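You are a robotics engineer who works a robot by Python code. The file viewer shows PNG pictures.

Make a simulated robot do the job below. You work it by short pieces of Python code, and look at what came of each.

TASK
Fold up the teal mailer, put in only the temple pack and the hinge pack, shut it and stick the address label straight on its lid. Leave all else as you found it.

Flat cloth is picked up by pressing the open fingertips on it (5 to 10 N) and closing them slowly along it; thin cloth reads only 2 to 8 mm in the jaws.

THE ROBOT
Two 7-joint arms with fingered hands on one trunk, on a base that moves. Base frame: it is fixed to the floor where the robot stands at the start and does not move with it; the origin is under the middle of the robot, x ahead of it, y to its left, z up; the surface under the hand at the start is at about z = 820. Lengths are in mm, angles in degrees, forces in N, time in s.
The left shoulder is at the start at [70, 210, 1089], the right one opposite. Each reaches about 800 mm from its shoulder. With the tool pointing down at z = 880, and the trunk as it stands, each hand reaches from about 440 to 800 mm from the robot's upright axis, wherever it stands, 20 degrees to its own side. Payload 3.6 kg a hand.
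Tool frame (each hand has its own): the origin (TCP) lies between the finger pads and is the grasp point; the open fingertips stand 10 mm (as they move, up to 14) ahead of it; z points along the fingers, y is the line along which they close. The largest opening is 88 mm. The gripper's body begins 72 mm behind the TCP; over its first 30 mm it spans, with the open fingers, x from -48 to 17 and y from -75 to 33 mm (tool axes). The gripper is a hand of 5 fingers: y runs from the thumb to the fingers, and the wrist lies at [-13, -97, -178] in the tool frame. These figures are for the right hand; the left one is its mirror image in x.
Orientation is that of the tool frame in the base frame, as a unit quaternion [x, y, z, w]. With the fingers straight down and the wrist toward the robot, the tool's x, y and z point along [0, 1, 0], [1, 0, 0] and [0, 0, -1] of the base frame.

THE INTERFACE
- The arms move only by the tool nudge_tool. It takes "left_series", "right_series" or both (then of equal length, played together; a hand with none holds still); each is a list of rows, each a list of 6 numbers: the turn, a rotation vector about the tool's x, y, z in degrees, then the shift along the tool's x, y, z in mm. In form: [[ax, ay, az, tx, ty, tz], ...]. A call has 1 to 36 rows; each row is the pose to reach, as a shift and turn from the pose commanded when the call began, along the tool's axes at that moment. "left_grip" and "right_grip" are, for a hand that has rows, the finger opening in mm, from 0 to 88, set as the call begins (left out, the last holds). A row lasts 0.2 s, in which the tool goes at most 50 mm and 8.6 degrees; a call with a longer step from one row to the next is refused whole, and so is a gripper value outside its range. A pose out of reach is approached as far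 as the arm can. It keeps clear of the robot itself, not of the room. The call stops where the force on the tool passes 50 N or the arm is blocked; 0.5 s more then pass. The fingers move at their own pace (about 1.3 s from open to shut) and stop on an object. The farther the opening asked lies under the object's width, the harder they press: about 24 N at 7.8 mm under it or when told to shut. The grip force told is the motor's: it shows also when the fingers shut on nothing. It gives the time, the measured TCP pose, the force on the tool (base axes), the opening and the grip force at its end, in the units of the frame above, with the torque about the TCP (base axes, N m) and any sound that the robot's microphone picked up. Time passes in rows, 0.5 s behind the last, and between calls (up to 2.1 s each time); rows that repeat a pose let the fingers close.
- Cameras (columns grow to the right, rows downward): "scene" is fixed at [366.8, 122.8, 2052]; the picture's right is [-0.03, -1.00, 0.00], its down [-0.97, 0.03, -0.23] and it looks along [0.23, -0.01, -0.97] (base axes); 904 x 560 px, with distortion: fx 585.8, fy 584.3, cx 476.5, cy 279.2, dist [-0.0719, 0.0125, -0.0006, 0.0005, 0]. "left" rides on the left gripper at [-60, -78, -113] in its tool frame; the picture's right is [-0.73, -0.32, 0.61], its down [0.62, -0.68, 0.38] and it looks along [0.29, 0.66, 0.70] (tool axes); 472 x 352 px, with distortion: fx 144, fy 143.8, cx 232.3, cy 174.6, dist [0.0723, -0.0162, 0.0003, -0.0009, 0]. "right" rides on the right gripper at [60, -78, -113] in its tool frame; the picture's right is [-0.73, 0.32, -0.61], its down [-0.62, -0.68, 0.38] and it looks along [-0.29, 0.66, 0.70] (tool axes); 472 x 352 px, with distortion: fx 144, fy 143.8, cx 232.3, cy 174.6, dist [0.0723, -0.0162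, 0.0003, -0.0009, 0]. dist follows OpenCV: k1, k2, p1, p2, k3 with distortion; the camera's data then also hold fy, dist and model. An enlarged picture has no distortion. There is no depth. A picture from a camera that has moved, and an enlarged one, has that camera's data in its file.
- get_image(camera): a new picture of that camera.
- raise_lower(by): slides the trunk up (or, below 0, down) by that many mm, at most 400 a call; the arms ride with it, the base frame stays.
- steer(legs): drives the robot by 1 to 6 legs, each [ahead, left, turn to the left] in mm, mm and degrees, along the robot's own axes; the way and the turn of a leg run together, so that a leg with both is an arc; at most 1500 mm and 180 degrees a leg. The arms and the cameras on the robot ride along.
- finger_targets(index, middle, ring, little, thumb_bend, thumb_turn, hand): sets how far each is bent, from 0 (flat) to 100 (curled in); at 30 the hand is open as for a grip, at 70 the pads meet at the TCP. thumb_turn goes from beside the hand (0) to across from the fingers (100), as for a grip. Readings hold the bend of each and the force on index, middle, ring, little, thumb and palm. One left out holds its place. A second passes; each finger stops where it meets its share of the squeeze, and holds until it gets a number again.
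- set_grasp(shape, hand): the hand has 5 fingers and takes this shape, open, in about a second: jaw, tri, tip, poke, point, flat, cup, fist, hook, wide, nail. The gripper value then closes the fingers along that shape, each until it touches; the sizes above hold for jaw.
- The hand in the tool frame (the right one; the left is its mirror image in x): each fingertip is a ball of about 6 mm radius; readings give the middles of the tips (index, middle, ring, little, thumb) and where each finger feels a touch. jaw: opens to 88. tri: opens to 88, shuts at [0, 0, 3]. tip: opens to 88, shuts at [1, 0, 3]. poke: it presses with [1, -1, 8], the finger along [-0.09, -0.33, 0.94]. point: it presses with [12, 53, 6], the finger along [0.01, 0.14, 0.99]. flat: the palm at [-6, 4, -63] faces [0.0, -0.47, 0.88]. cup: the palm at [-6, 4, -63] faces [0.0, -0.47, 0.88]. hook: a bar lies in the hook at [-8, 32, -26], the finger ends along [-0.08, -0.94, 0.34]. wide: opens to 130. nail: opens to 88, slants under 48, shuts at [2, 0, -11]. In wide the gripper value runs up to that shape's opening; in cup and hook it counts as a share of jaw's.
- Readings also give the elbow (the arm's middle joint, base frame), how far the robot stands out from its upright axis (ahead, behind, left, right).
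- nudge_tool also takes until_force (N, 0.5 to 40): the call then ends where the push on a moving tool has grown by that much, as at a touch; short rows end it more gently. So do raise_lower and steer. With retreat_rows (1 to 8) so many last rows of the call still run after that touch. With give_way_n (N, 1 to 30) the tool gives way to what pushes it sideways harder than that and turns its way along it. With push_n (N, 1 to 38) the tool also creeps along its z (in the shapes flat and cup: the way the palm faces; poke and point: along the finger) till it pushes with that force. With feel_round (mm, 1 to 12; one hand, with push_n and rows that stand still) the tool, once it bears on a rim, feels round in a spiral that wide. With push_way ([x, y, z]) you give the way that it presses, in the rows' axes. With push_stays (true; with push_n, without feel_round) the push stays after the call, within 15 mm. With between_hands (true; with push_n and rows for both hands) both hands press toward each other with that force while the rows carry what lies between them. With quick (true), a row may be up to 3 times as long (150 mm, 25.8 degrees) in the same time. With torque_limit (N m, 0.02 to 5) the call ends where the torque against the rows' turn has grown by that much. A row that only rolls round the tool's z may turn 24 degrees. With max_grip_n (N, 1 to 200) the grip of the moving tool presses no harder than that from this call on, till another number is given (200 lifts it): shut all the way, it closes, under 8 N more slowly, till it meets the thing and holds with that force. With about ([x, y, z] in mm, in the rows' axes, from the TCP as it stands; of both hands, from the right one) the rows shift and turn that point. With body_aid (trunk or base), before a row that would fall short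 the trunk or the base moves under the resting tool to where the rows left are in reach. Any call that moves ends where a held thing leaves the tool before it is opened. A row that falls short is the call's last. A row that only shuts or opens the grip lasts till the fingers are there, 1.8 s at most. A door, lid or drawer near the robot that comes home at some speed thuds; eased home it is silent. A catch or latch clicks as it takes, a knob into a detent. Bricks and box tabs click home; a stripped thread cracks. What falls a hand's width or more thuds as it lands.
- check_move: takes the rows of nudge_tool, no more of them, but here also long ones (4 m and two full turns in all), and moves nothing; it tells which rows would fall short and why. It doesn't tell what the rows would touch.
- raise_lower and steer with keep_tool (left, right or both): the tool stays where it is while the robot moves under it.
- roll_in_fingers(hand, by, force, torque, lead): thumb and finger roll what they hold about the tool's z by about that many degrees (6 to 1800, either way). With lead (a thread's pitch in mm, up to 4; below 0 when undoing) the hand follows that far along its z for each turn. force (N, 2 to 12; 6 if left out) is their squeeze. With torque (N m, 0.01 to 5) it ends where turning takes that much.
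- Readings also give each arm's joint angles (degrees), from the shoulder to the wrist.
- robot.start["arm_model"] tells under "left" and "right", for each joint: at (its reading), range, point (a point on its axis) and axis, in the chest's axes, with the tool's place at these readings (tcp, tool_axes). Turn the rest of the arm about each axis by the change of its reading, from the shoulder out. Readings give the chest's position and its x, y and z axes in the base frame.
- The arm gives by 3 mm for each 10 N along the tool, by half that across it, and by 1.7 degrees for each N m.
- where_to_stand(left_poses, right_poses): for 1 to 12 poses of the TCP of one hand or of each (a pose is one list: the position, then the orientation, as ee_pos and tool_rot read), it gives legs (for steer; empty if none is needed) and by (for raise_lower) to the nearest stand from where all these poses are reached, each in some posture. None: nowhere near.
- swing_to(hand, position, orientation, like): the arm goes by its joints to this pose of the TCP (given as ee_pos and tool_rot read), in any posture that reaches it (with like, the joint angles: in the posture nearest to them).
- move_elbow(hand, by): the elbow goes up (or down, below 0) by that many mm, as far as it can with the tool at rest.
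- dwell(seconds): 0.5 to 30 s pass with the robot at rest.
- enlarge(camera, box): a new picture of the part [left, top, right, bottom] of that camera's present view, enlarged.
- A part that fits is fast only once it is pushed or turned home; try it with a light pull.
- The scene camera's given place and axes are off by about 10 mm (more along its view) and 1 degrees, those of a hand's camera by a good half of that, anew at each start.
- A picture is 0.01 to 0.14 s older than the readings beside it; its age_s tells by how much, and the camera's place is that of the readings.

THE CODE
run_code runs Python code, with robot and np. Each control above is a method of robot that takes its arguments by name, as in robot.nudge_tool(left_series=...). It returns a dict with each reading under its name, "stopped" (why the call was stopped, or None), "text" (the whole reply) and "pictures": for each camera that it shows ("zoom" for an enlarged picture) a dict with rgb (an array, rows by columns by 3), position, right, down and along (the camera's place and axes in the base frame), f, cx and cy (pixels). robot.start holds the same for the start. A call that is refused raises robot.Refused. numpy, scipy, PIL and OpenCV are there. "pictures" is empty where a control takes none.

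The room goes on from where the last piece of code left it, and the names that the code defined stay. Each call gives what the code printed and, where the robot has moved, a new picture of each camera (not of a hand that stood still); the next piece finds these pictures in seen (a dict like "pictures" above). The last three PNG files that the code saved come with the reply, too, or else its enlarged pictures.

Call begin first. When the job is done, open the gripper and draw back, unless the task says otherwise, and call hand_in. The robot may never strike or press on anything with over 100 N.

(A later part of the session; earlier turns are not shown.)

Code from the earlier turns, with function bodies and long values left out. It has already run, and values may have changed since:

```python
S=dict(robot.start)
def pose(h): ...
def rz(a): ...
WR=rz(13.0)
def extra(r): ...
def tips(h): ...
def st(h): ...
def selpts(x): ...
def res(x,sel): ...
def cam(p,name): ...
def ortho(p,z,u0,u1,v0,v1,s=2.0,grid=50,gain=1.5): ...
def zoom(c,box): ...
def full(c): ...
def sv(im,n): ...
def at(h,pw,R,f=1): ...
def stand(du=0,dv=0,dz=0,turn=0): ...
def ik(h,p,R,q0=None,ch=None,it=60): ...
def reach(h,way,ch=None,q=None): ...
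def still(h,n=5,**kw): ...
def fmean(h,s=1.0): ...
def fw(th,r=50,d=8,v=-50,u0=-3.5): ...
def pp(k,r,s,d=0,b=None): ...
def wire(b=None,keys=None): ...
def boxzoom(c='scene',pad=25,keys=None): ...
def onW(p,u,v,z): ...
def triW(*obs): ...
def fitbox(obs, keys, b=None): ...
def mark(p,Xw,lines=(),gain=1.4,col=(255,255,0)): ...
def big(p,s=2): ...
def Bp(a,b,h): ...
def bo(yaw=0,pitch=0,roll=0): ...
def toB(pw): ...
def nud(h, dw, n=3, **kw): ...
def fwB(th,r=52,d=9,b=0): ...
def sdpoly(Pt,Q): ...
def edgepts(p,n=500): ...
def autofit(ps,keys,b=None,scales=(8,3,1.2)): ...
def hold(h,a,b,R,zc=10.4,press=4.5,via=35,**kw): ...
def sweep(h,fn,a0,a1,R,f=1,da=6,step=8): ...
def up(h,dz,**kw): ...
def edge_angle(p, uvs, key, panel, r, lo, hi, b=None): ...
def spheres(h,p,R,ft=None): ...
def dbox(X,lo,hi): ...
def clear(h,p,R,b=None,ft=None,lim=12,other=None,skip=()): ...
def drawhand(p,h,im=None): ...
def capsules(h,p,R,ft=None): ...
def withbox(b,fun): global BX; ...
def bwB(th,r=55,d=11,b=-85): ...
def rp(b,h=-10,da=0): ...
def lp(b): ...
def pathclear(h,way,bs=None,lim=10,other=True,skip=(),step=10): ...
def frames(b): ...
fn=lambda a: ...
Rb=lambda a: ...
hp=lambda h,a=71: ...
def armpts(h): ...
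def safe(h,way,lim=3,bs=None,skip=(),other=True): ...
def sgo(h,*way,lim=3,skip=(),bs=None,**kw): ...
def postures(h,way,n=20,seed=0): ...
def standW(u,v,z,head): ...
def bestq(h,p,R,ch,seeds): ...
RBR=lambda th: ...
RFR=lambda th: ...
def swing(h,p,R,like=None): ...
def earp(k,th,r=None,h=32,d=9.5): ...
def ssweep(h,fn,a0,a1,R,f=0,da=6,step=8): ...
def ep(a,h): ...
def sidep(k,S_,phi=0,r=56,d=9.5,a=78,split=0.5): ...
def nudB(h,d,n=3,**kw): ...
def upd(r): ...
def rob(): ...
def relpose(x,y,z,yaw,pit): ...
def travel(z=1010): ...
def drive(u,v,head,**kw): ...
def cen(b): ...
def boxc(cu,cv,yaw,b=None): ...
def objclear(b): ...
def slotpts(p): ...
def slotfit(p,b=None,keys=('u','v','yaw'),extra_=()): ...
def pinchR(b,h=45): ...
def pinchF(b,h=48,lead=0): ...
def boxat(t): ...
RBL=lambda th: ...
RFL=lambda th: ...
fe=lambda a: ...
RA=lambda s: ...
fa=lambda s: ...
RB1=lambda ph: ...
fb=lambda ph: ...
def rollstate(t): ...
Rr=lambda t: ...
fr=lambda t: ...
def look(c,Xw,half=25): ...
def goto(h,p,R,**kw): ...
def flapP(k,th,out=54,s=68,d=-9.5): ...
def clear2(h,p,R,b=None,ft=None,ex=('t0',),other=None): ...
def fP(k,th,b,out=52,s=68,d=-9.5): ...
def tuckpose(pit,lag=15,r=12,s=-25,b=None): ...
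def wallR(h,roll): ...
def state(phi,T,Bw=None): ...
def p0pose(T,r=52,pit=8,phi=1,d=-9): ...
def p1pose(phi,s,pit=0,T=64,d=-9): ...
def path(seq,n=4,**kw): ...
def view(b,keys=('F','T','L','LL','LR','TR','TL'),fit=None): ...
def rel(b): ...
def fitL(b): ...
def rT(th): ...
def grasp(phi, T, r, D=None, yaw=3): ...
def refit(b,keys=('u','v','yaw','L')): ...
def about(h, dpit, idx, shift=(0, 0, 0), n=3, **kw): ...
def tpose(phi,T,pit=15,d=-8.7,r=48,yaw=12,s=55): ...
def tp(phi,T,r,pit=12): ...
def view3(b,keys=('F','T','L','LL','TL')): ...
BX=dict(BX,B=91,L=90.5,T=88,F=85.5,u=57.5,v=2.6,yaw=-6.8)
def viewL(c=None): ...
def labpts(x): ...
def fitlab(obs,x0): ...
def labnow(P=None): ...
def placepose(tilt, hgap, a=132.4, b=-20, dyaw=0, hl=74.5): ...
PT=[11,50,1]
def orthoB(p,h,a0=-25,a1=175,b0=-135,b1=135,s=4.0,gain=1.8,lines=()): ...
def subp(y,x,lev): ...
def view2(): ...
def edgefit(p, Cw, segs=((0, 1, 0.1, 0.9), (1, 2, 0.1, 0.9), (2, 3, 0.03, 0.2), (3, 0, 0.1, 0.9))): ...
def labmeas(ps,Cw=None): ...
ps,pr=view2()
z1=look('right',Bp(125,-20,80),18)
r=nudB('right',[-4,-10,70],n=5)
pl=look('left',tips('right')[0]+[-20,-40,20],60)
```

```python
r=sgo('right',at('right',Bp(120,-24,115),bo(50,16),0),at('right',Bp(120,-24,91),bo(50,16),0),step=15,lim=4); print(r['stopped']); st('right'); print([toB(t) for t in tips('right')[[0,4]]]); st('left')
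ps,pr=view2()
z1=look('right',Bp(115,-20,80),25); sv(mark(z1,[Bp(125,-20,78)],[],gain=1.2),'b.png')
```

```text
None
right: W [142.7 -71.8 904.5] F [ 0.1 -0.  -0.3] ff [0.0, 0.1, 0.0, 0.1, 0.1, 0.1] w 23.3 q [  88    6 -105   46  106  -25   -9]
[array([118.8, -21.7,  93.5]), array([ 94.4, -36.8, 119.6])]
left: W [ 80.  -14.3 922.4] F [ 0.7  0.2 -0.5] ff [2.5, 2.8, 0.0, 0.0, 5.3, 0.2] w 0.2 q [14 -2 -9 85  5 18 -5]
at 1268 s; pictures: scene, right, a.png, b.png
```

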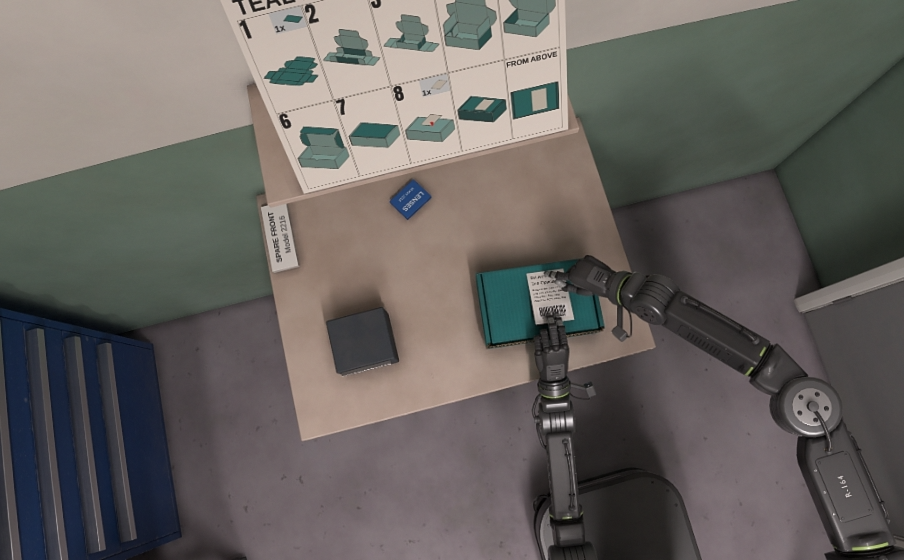

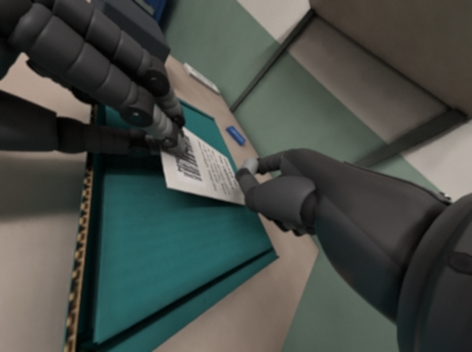

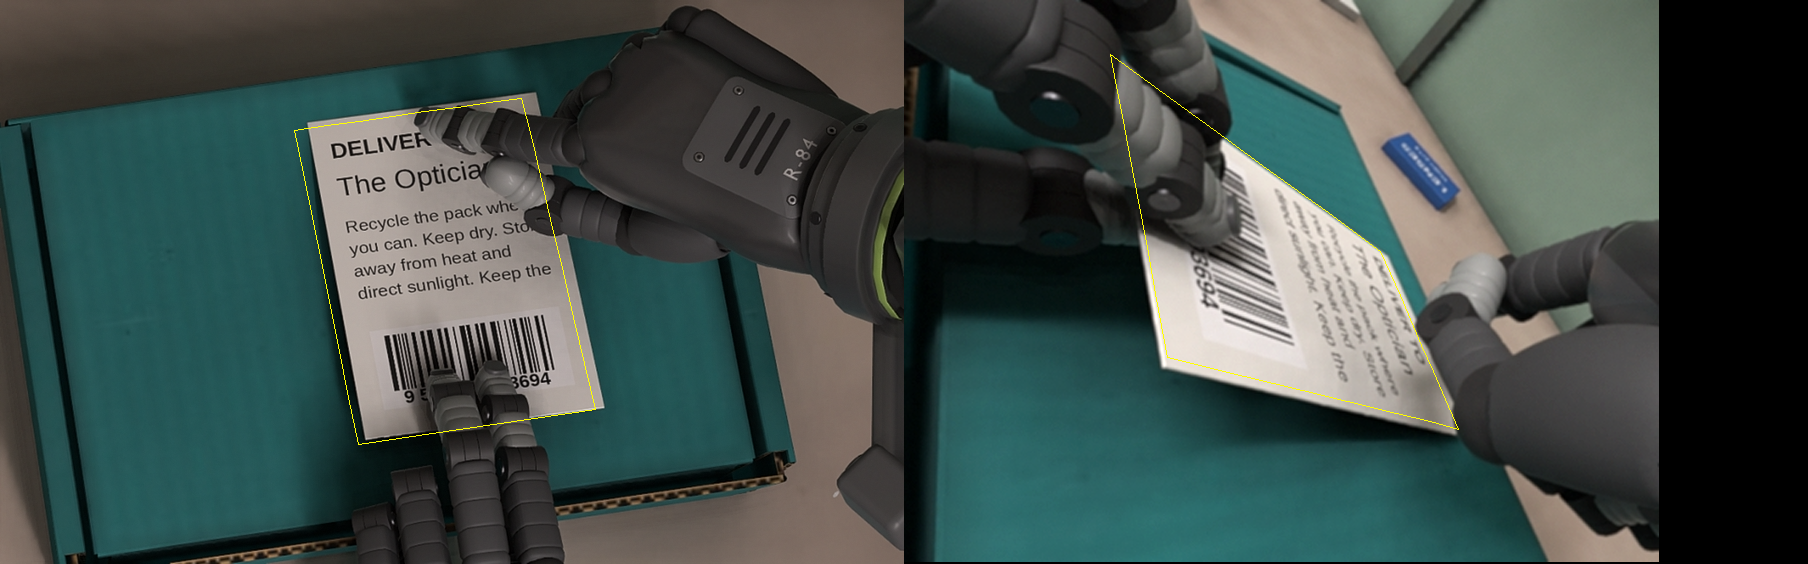

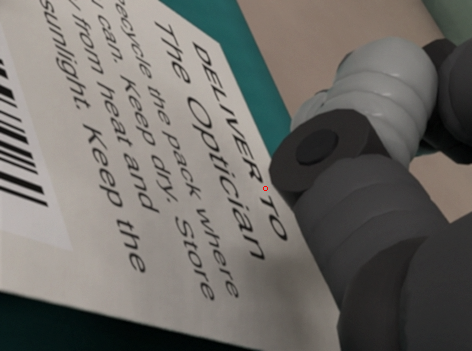

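```python
def cornersB(ps,c,hs):
    B=np.array([toB(onW(ps,u,v,822+h)) for (u,v),h in zip(c,hs)])
    ax=(B[0]+B[1]-B[2]-B[3])/2; ay=(B[0]-B[1]+B[3]-B[2])/2
    print(B); print('yaw long %.2f, short %.2f; size %.1f x %.1f; far mid'%(np.degrees(np.arctan2(ax[1],ax[0])),-np.degrees(np.arctan2(ay[0],ay[1])),np.linalg.norm(ax),np.linalg.norm(ay)),(B[0]+B[1])/2); return B
def labm2(ps,Cw):
    c=edgefit(ps,Cw,segs=((0,1,.04,.501),(1,2,.55,.95),(2,3,.03,.2),(3,0,.1,.9))); return cornersB(ps,c,Cw[:,2]-822)
Cw=np.array([Bp(133,18,76.5),Bp(133,-58.5,76.5),Bp(21.5,-58,103),Bp(21.5,18.5,103)])
B=labm2(ps,Cw)
print(toB(onW(ps,425,120,822+93)))
```

```text
[[133.5  18.   76.5]
 [132.9 -58.9  76.5]
 [ 21.5 -57.5 103. ]
 [ 22.2  19.6 103. ]]
yaw long -0.78, short -0.48; size 114.5 x 77.0; far mid [133.2 -20.5  76.5]
[124.9 -18.4  93. ]
at 1268 s; pictures: none, as the robot has not moved
```

```python
r=nudB('left',[0,-1.0,0],n=2); st('left')
r=upd(robot.finger_targets(index=62,middle=62,hand='left')); print(r['stopped'],S['left_fingertips'],S['left_bend']); st('left')
ps,pr=view2(); B=labm2(ps,Cw)
```

```text
left: W [ 80.7 -16.3 922.1] F [-0.1  1.2 -0.7] ff [2.5, 2.8, 0.0, 0.0, 5.3, 0.0] w 0.2 q [14 -2 -9 85  5 18 -6]
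None [[-5.3, 12.1, 4.3], [8.8, 11.9, 4.0], [22.3, -4.0, -55.7], [31.1, -3.5, -59.2], [1.3, -5.1, 2.8]] [64.0, 64.0, 100.0, 100.0, 70.0, 100.0]
left: W [ 80.9 -16.4 922.1] F [ 0.2 -0.3  0. ] ff [0.1, 0.1, 0.1, 0.0, 0.0, 0.0] w 2.8 q [14 -2 -9 85  5 18 -6]
[[135.2  12.9  76.5]
 [132.3 -63.8  76.5]
 [ 22.3 -60.5 103. ]
 [ 25.1  16.5 103. ]]
yaw long -1.79, short -2.14; size 113.2 x 76.9; far mid [133.7 -25.5  76.5]
at 1271 s; pictures: scene, a.png
```

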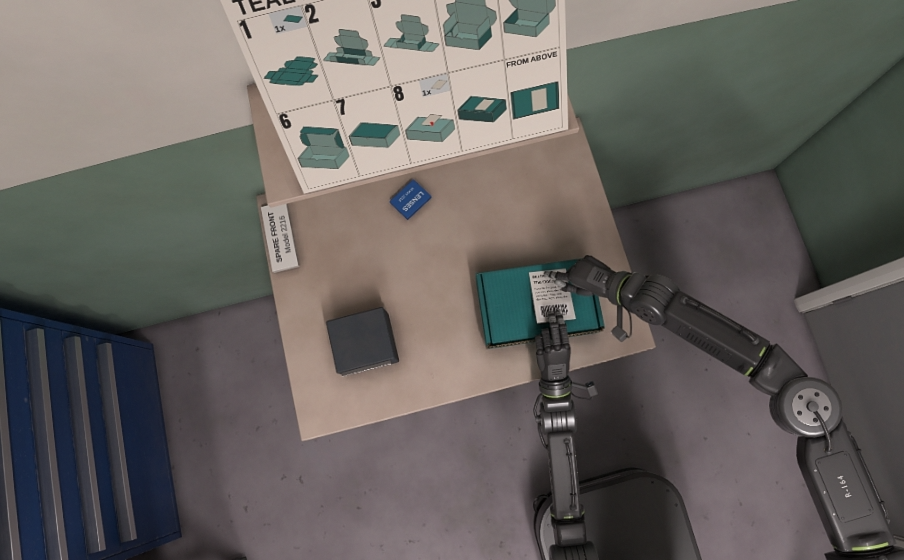

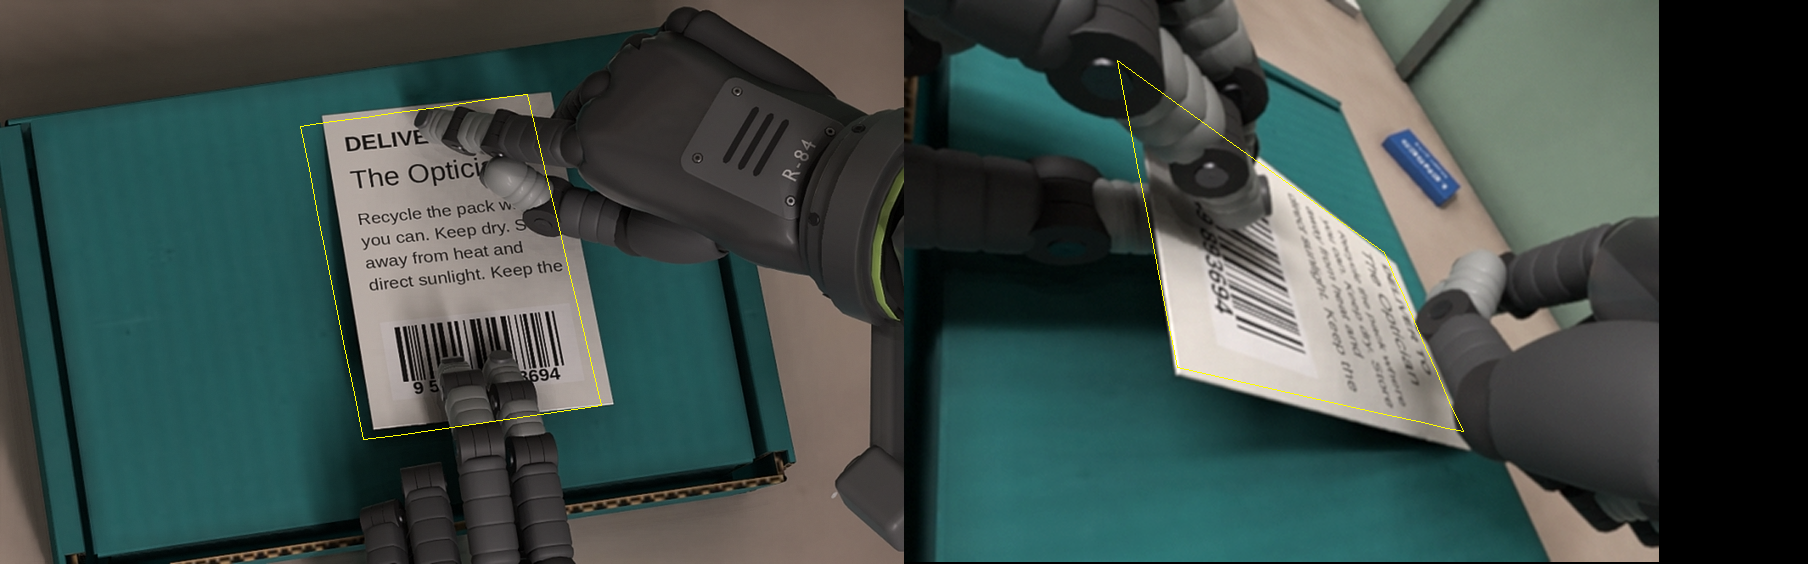

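```python
r=upd(robot.finger_targets(index=71,middle=71,hand='left')); upd(robot.dwell(seconds=0.8)); print(r['stopped'],S['left_fingertips'],S['left_bend']); st('left')
ps,pr=view2(); Cw=np.array([Bp(135,13,76.5),Bp(132.3,-63.5,76.5),Bp(21.5,-60,103),Bp(24,16.5,103)]); B=labm2(ps,Cw)
```

```text
None [[-4.9, 3.7, 2.8], [8.9, 4.0, 2.1], [22.3, -4.0, -55.7], [31.1, -3.5, -59.2], [1.0, -6.8, 3.2]] [71.0, 71.0, 100.0, 100.0, 70.0, 100.0]
left: W [ 80.9 -16.4 922.1] F [ 0.   0.  -0.9] ff [0.9, 0.6, 0.0, 0.0, 1.5, 0.1] w 0.0 q [14 -2 -9 85  5 18 -6]
[[139.1  13.7  76.5]
 [139.2 -64.3  76.5]
 [ 22.3 -60.2 103. ]
 [ 22.7  17.1 103. ]]
yaw long -1.85, short -0.10; size 119.7 x 77.6; far mid [139.2 -25.3  76.5]
at 1273 s; pictures: scene, a.png
```

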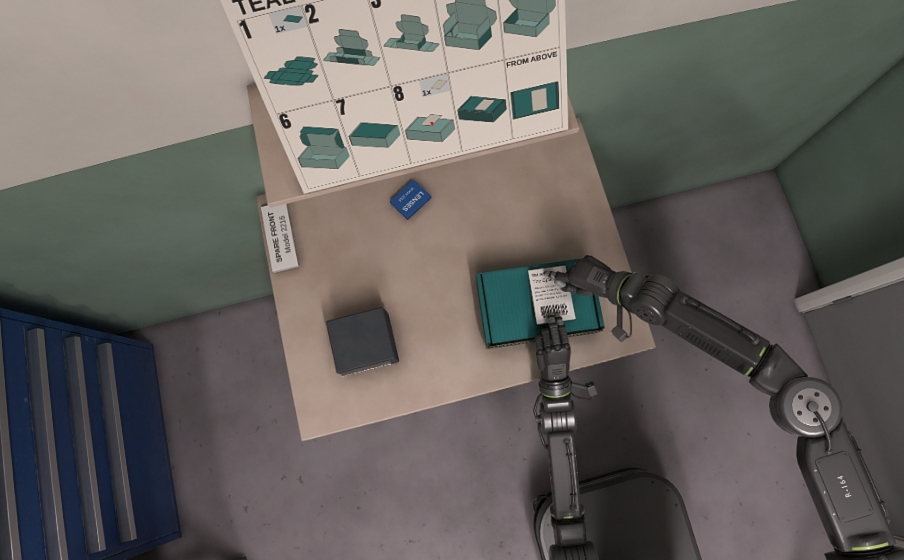

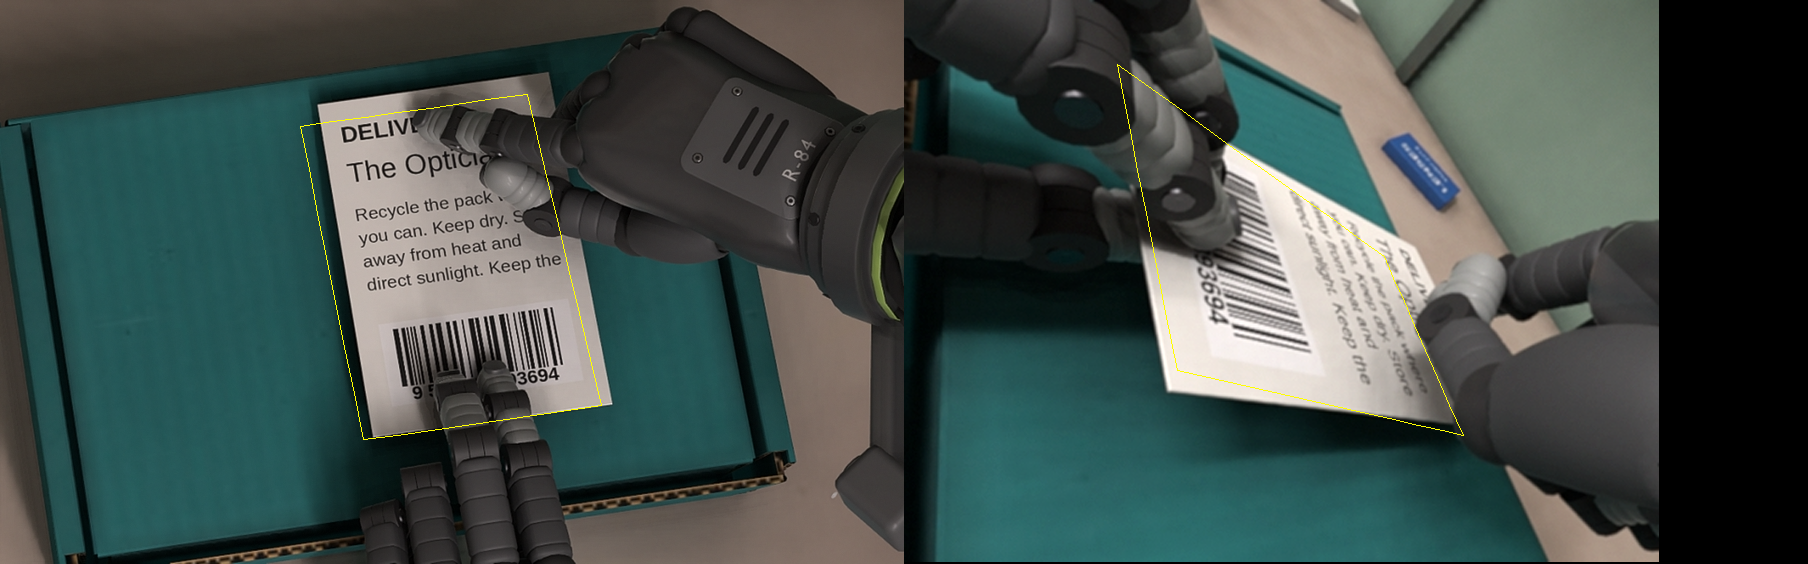

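```python
def fitB(ps,Cw,extraobs=(),segs=((0,1,.04,.501),(1,2,.55,.95),(2,3,.03,.2),(3,0,.1,.9))):
    c=edgefit(ps,Cw,segs=segs); o=[(ps,i,*c[i],1) for i in range(4)]+list(extraobs)
    x,e=fitlab(o,np.r_[Cw.mean(0),BX['yaw'],10,0]); P=labpts(x); B=np.array([toB(q) for q in P])
    print('yaw %.2f pitch %.1f roll %.1f'%(x[3]-BX['yaw'],x[4],x[5]),'res',np.abs(e).max().round(2)); print(B,'far',(B[0]+B[1])/2,'near',(B[2]+B[3])/2); return P
Cw=np.array([Bp(136,14,87),Bp(135,-63,90),Bp(22,-60,103),Bp(23,17,102)])
P=fitB(ps,Cw); P=fitB(ps,Cw,[(pr,2,264,392,.5),(pr,0,509,245,.5)]); st('right')
```

```text
yaw -0.98 pitch 7.5 roll -2.8 res 0.05
[[136.   15.3  90. ]
 [135.1 -61.1  93.7]
 [ 21.5 -59.1 108.7]
 [ 22.4  17.3 105. ]] far [135.6 -22.9  91.8] near [ 22.  -20.9 106.8]
yaw -0.79 pitch 6.6 roll -2.2 res 0.79
[[136.4  15.1  87.8]
 [135.7 -61.3  90.7]
 [ 21.9 -59.7 103.9]
 [ 22.6  16.7 100.9]] far [136.1 -23.1  89.2] near [ 22.3 -21.5 102.4]
right: W [142.6 -71.6 904.4] F [-0.4 -0.5  0.2] ff [0.0, 0.0, 0.0, 0.0, 0.0, 0.0] w 23.5 q [  88    6 -105   46  106  -25   -9]
at 1273 s; pictures: none, as the robot has not moved
```

```python
def yawshift(h,dyaw,shift,n=3,**kw):
    R0=pose(h)[1]; Rb=WR@rz(BX['yaw']); rows=[]
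    for k in range(1,n+1):
        rows.append(list(map(float,np.r_[R0.T@np.array([0,0,dyaw*k/n]),R0.T@Rb@np.array(shift,float)*k/n])))
    return upd(robot.nudge_tool(**{h+'_series':rows},**kw))
r=yawshift('left',0.9,[-1.3,1.2,0]); upd(robot.dwell(seconds=1)); st('left')
ps,pr=view2(); P=fitB(ps,P)
```

```text
left: W [ 80.2 -15.8 923. ] F [0.5 0.4 0.5] ff [0.9, 0.6, 0.1, 0.0, 1.5, 0.0] w 0.0 q [ 14  -2 -10  85   8  18  -9]
yaw 1.02 pitch 7.0 roll 0.8 res 0.03
[[134.2  20.   94.1]
 [135.4 -56.4  93. ]
 [ 21.7 -58.5 107. ]
 [ 20.4  18.  108. ]] far [134.8 -18.2  93.5] near [ 21.1 -20.2 107.5]
at 1275 s; pictures: scene, a.png
```

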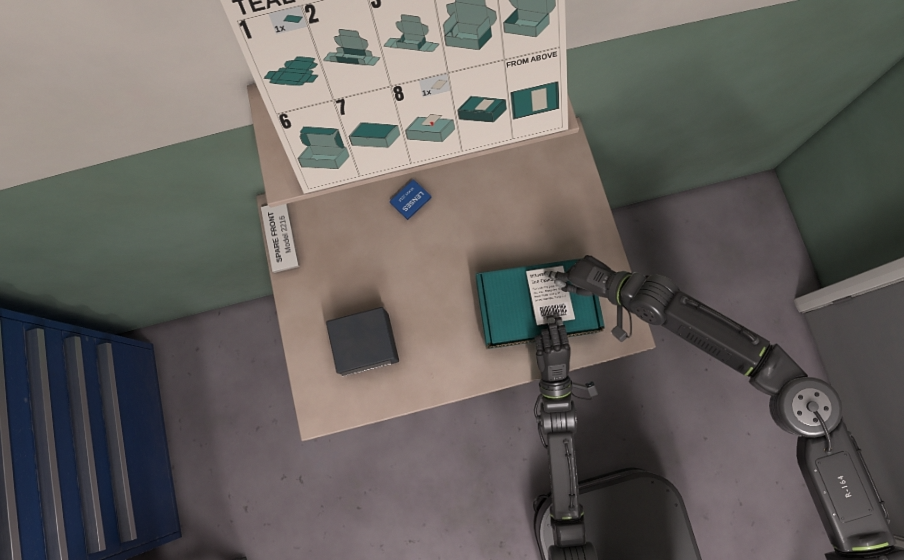

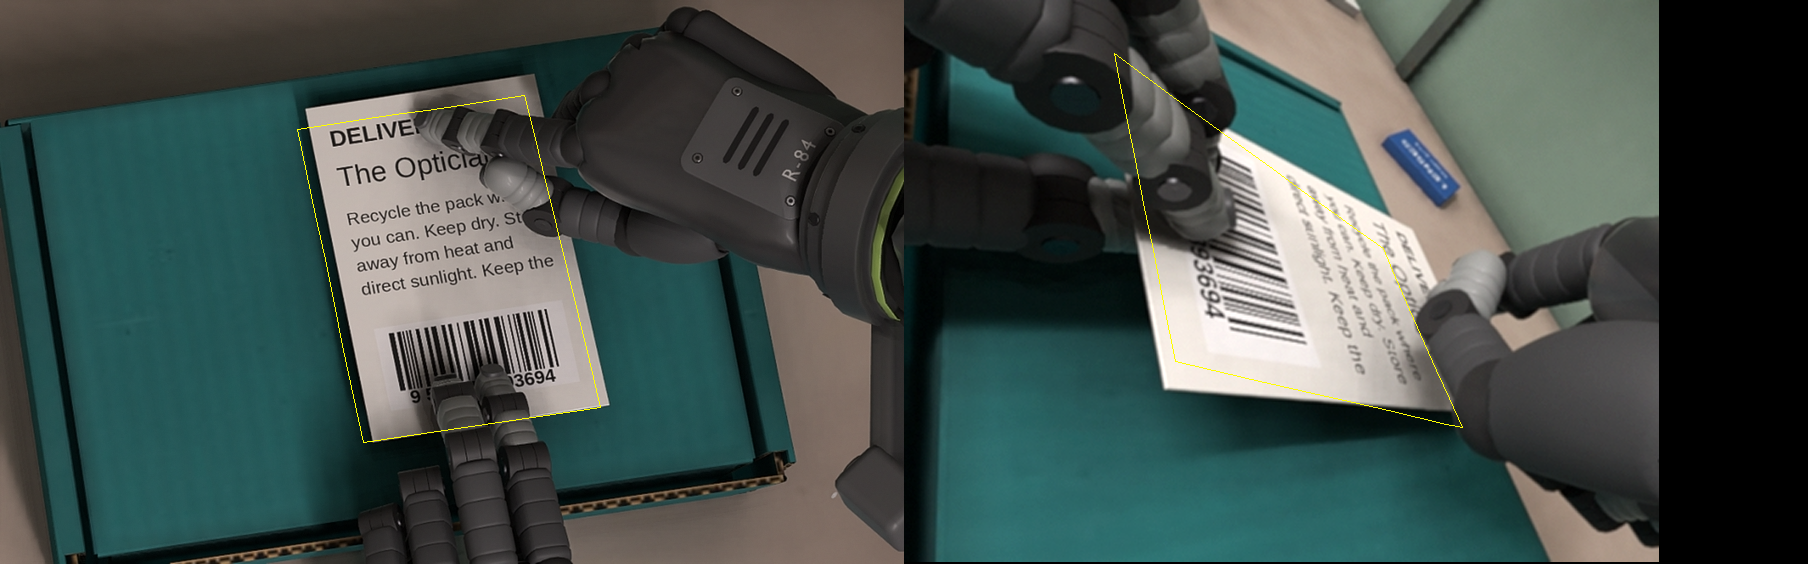

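```python
r=yawshift('left',-0.6,[0,0,0]); upd(robot.dwell(seconds=1)); st('left')
ps,pr=view2(); P=fitB(ps,P)
r=nudB('right',[0,0,-8],n=8,until_force=1.5); print(r['stopped']); st('right'); st('left')
P[:2,2]-=8
ps,pr=view2(); P=fitB(ps,P)
```

```text
left: W [ 80.1 -15.8 922.1] F [-0.6 -0.2  0.3] ff [0.9, 0.6, 0.0, 0.1, 1.4, 0.0] w 0.0 q [ 14  -1 -10  85   9  18  -8]
yaw 0.70 pitch 6.8 roll 0.8 res 0.02
[[134.4  19.6  93.8]
 [135.3 -56.9  92.6]
 [ 21.5 -58.3 106.2]
 [ 20.7  18.2 107.3]] far [134.9 -18.7  93.2] near [ 21.1 -20.1 106.8]
None
right: W [143.3 -69.3 896.9] F [-0.2 -0.3 -1. ] ff [0.1, 0.0, 0.0, 0.0, 0.1, 0.0] w 23.3 q [  87    5 -104   45  106  -25  -10]
left: W [ 80.1 -15.8 922.1] F [ 0.3  0.4 -0.3] ff [0.8, 0.5, 0.0, 0.0, 1.5, 0.0] w 0.0 q [ 14  -1 -10  85   9  18  -8]
yaw 1.01 pitch 11.1 roll 0.9 res 0.03
[[133.1  20.1  85.9]
 [134.2 -56.4  84.8]
 [ 21.8 -58.4 106.9]
 [ 20.7  18.1 108. ]] far [133.6 -18.2  85.3] near [ 21.2 -20.1 107.4]
at 1279 s; pictures: scene, right, a.png
```

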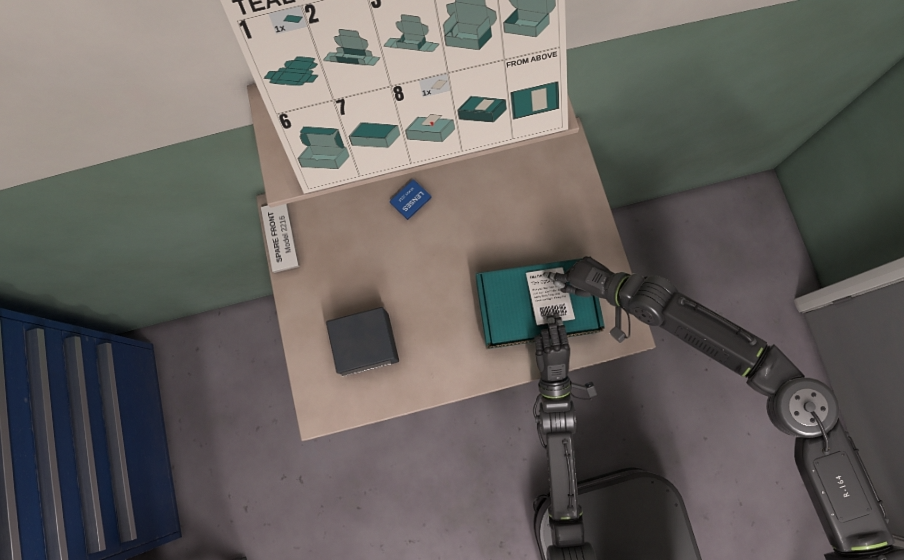

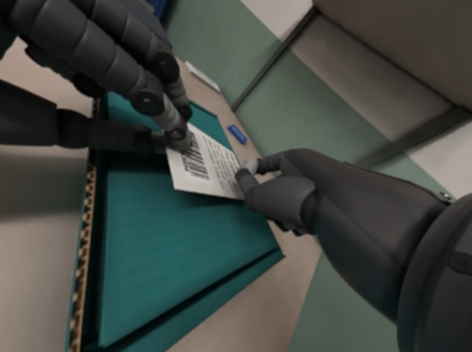

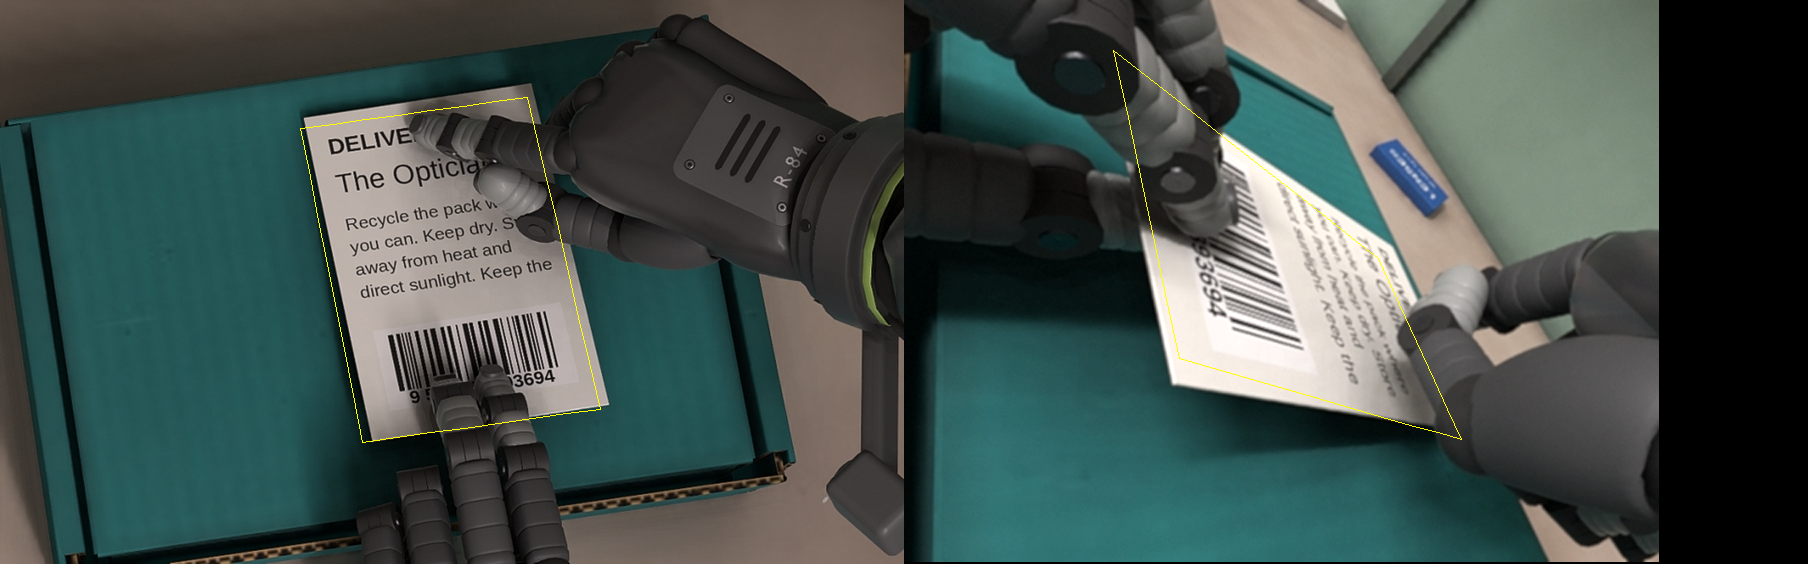

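```python
r=nudB('right',[0,-1.8,-2],n=3); 
r=nudB('right',[0,0,-8],n=12,until_force=1.3); print(r['stopped']); st('right'); st('left')
upd(robot.dwell(seconds=1)); print(S['right_mean force'],S['right_finger forces'],toB(tips('right')[0]))
P[:2,2]-=6
ps,pr=view2(); P=fitB(ps,P)
```

```text
stopped in row 10 (right hand): the force on the tool changed by as much as was asked; the commanded pose now lies on the row's line, as far along as the tool got
right: W [142.  -73.6 890.3] F [1.1 0.3 1.1] ff [0.9, 0.1, 0.0, 0.1, 0.0, 0.0] w 23.5 q [  86    6 -104   45  106  -24  -10]
left: W [ 80.1 -15.8 922.1] F [0.1 0.4 0.3] ff [1.0, 0.6, 0.0, 0.1, 1.6, 0.0] w 0.0 q [ 14  -1 -10  85   9  18  -8]
[0.2, -0.07, 0.74] [0.9, 0.1, 0.0, 0.1, 0.0, 0.0] [119.4 -21.9  80.2]
yaw 0.64 pitch 13.7 roll -0.1 res 0.04
[[132.1  19.4  80.7]
 [133.  -57.1  80.7]
 [ 21.7 -58.3 107.9]
 [ 20.8  18.2 107.8]] far [132.6 -18.9  80.7] near [ 21.2 -20.1 107.8]
at 1284 s; pictures: scene, right, a.png
```

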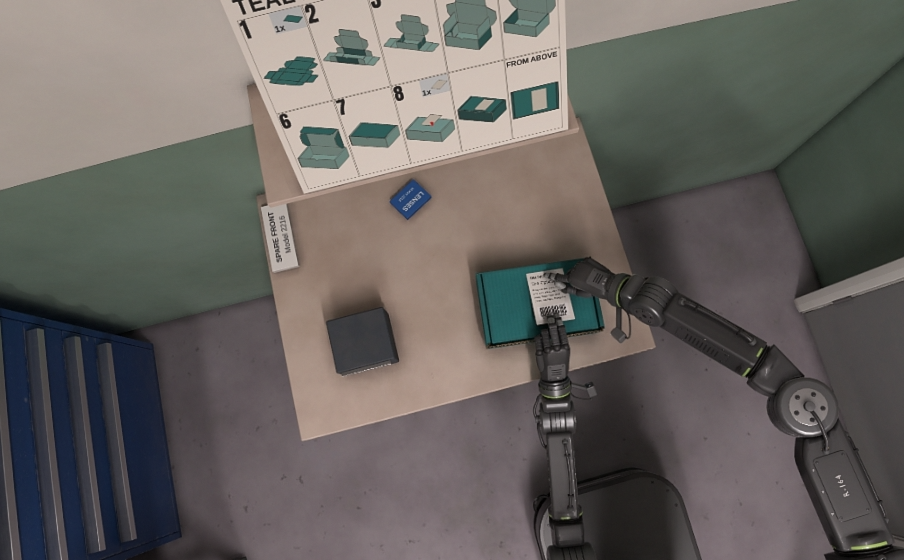

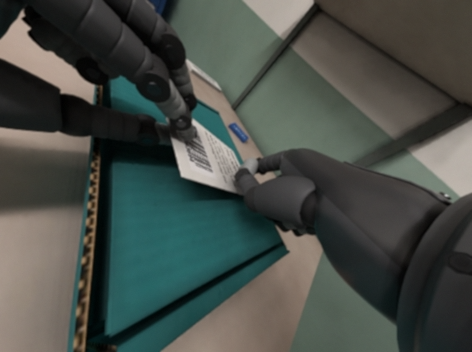

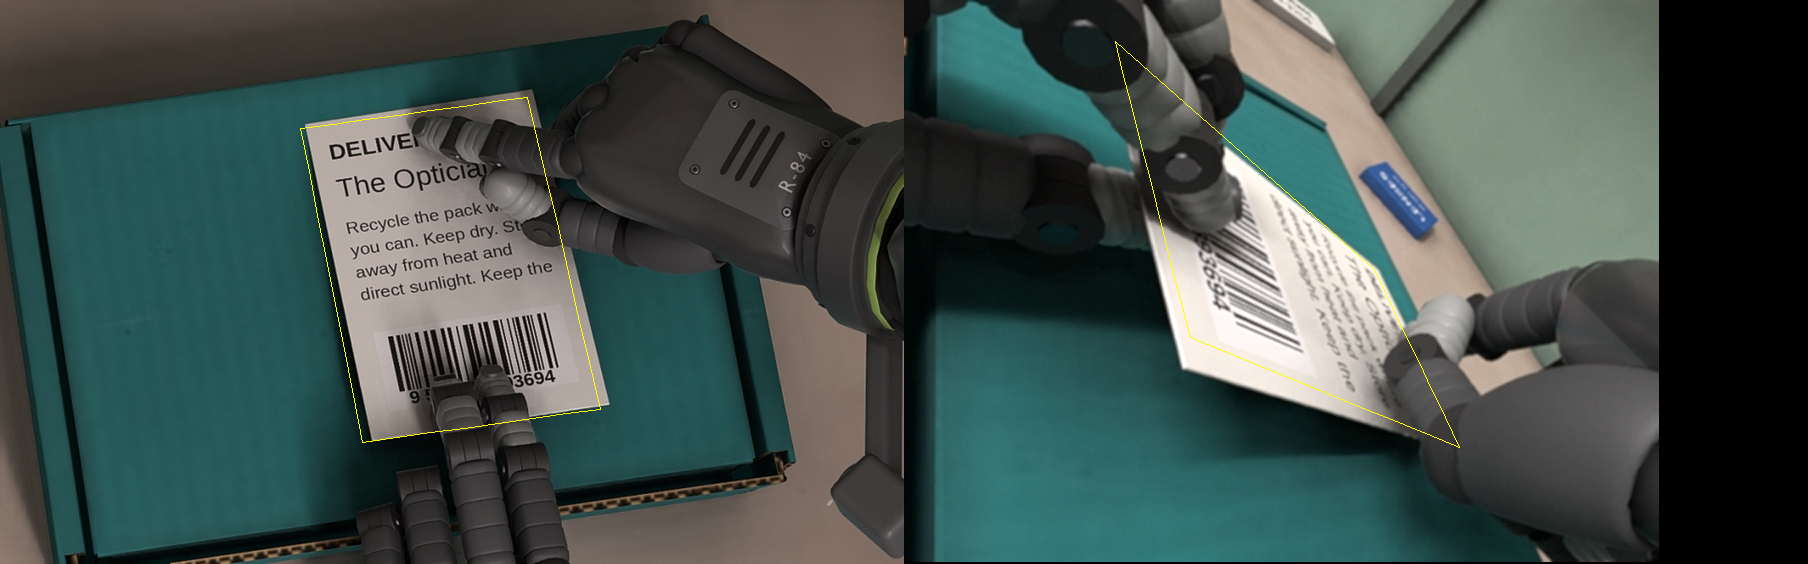

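```python
r=nudB('right',[0,0,-0.8],n=2); st('right')
r=upd(robot.finger_targets(index=58,middle=58,hand='left')); upd(robot.dwell(seconds=1)); print(S['left_fingertips']); st('left'); st('right'); print(S['right_mean force'])
ps,pr=view2(); P=fitB(ps,P)
```

```text
right: W [142.3 -72.6 890.6] F [-0.1  0.2  1.3] ff [1.4, 0.0, 0.0, 0.0, 0.1, 0.0] w 23.5 q [  86    6 -104   45  106  -24  -11]
[[-5.5, 17.2, 3.3], [8.8, 18.4, 1.7], [22.3, -4.0, -55.7], [31.1, -3.5, -59.2], [0.5, -7.0, 4.7]]
left: W [ 80.  -15.8 922.2] F [ 0.3 -0.2 -1. ] ff [0.1, 0.1, 0.0, 0.1, 0.2, 0.0] w 9.8 q [ 14  -1 -10  85   9  18  -8]
right: W [142.4 -72.6 890.7] F [-0.3 -0.   1.6] ff [1.5, 0.0, 0.0, 0.1, 0.2, 0.0] w 23.6 q [  86    6 -104   45  106  -24  -11]
[-0.08, 0.07, 1.18]
yaw 0.65 pitch 14.1 roll -0.0 res 0.04
[[132.3  19.4  80.6]
 [133.1 -57.1  80.7]
 [ 22.  -58.4 108.6]
 [ 21.1  18.1 108.6]] far [132.7 -18.9  80.6] near [ 21.6 -20.1 108.6]
at 1287 s; pictures: scene, left, a.png
```

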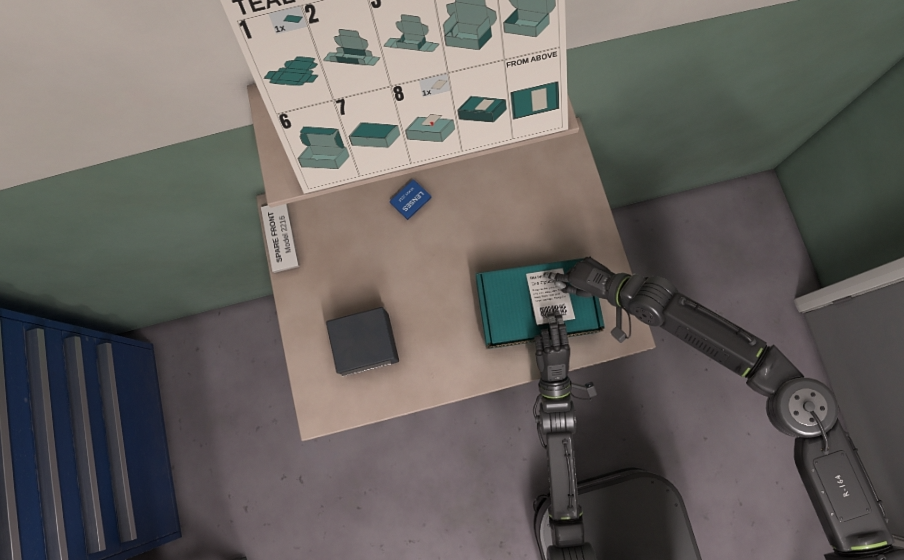

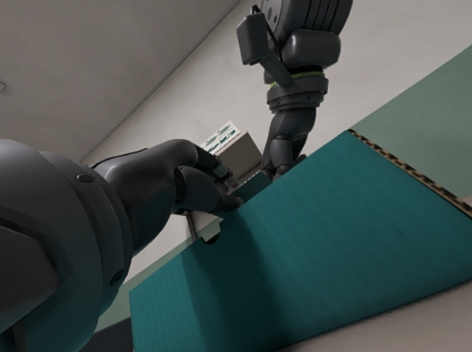

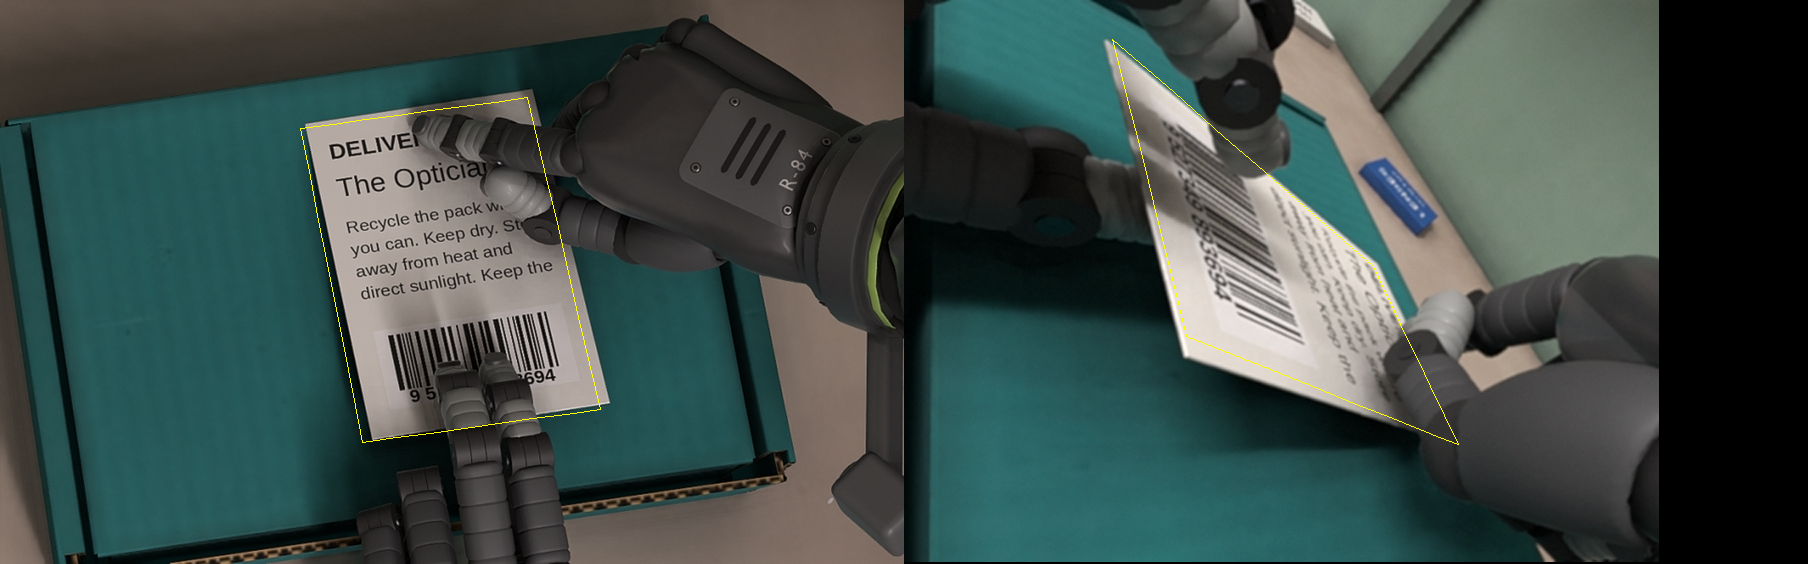

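```python
r=nudB('left',[-7,1.0,-1],n=7,until_force=3); print(r['stopped']); st('left'); st('right')
ps,pr=view2(); P=fitB(ps,P)
```

```text
None
left: W [ 73.3 -14.6 921.2] F [ 0.5  0.9 -0.3] ff [0.0, 0.1, 0.1, 0.1, 0.0, 0.0] w 11.1 q [ 13  -1 -10  87   9  18  -8]
right: W [142.5 -72.7 890.5] F [-1.  -0.2  2. ] ff [1.2, 0.0, 0.0, 0.0, 0.0, 0.0] w 23.5 q [  86    6 -104   45  106  -24  -11]
yaw 0.66 pitch 12.8 roll -0.1 res 0.02
[[132.2  19.4  80.5]
 [133.1 -57.1  80.6]
 [ 21.4 -58.4 106.1]
 [ 20.5  18.1 106. ]] far [132.7 -18.9  80.6] near [ 20.9 -20.2 106.1]
at 1289 s; pictures: scene, left, a.png
```

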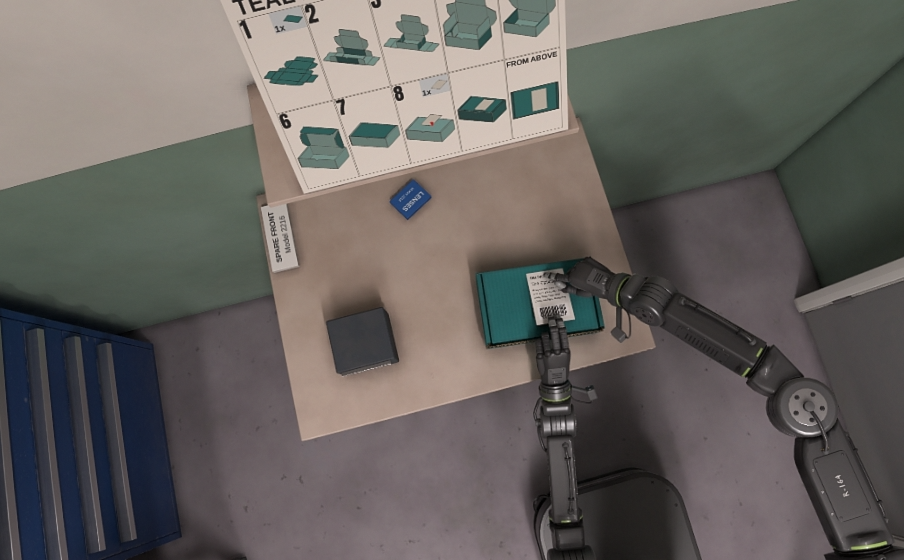

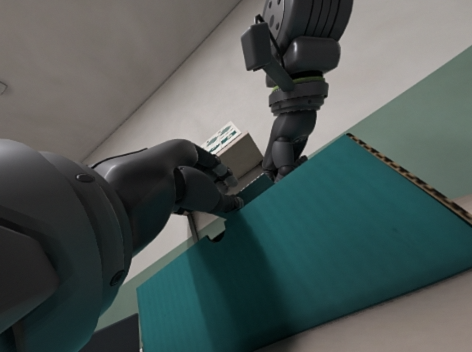

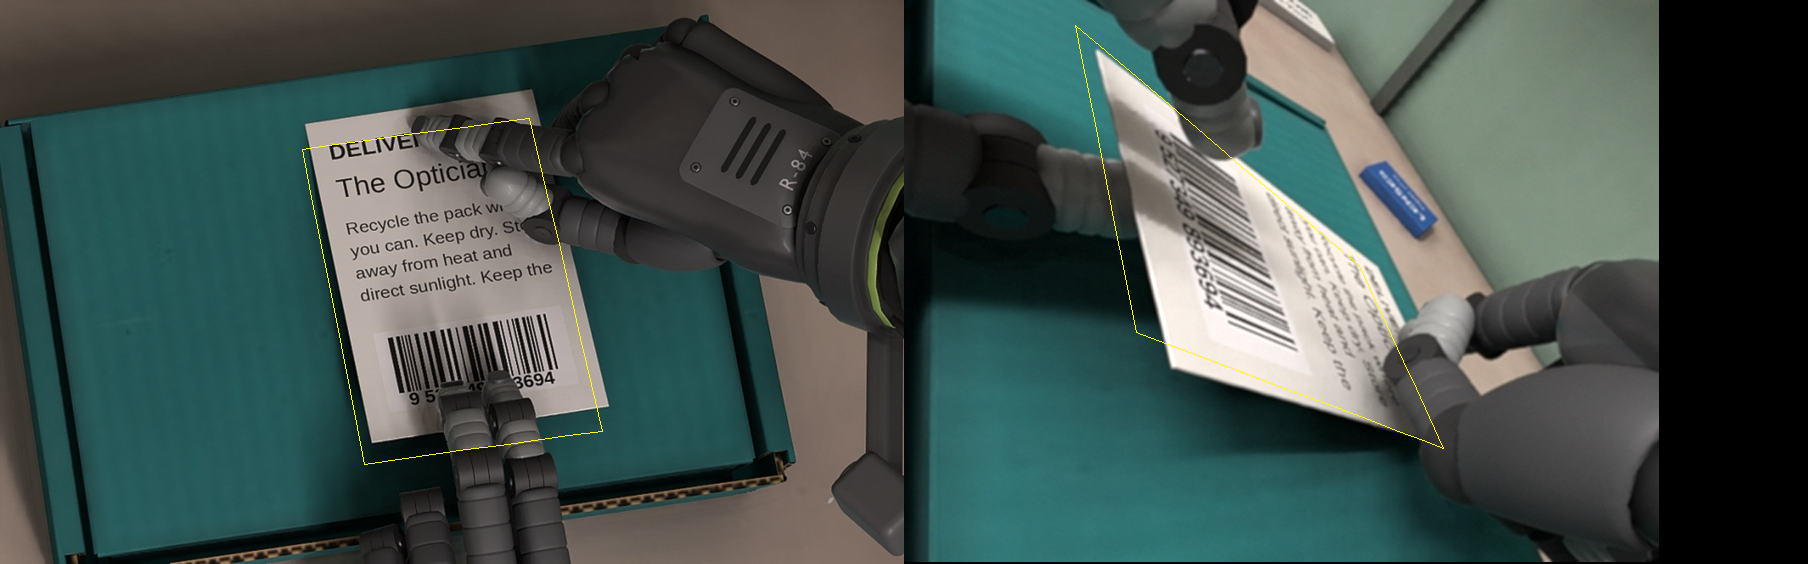

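```python
r=nudB('right',[0,0,-0.6],n=2)
r=nudB('left',[-3,1.5,-5],n=6,until_force=1.5); print(r['stopped']); st('left'); st('right')
P[2:,2]-=5
ps,pr=view2(); P=fitB(ps,P)
r=nudB('left',[-16,0,0],n=12,until_force=2.5); print(r['stopped'],extra(r)); st('left'); st('right')
r=nudB('left',[-10,0,5],n=3,until_force=2.5)
P=np.array([Bp(133,19,76),Bp(133,-57.5,76),Bp(18.5,-58,74),Bp(18.5,18.5,74)])
ps,pr=view2(); P=fitB(ps,P)
```

```text
None
left: W [ 69.3 -13.8 916.3] F [-0.1  0.1  0.6] ff [0.1, 0.1, 0.0, 0.1, 0.1, 0.0] w 11.1 q [ 12   0 -10  87   9  19  -8]
right: W [141.5 -73.5 889.4] F [-1.3  0.3  1.1] ff [1.1, 0.0, 0.1, 0.1, 0.1, 0.1] w 23.6 q [  86    6 -104   45  106  -24  -11]
yaw 0.65 pitch 10.0 roll -0.1 res 0.02
[[132.2  19.3  80.5]
 [133.1 -57.2  80.6]
 [ 20.3 -58.4 100.5]
 [ 19.4  18.1 100.4]] far [132.7 -18.9  80.6] near [ 19.8 -20.2 100.5]
None left joints allow a turn about the tool's z of: [240.0, -10.0]
left: W [ 53.7 -10.6 916.3] F [-0.2  0.5  0.1] ff [0.0, 0.1, 0.0, 0.1, 0.0, 0.0] w 13.1 q [  9   0 -10  91   9  18  -8]
right: W [141.6 -73.5 889.1] F [-0.4 -0.3  0.2] ff [0.4, 0.0, 0.1, 0.1, 0.1, 0.1] w 23.4 q [  86    6 -104   45  106  -24  -11]
yaw 0.84 pitch -1.6 roll -0.1 res 0.02
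[[131.7  18.8  80.1]
 [132.8 -57.7  80.2]
 [ 18.3 -59.4  77. ]
 [ 17.2  17.1  76.9]] far [132.3 -19.4  80.2] near [ 17.7 -21.1  76.9]
at 1295 s; pictures: scene, left, a.png
```

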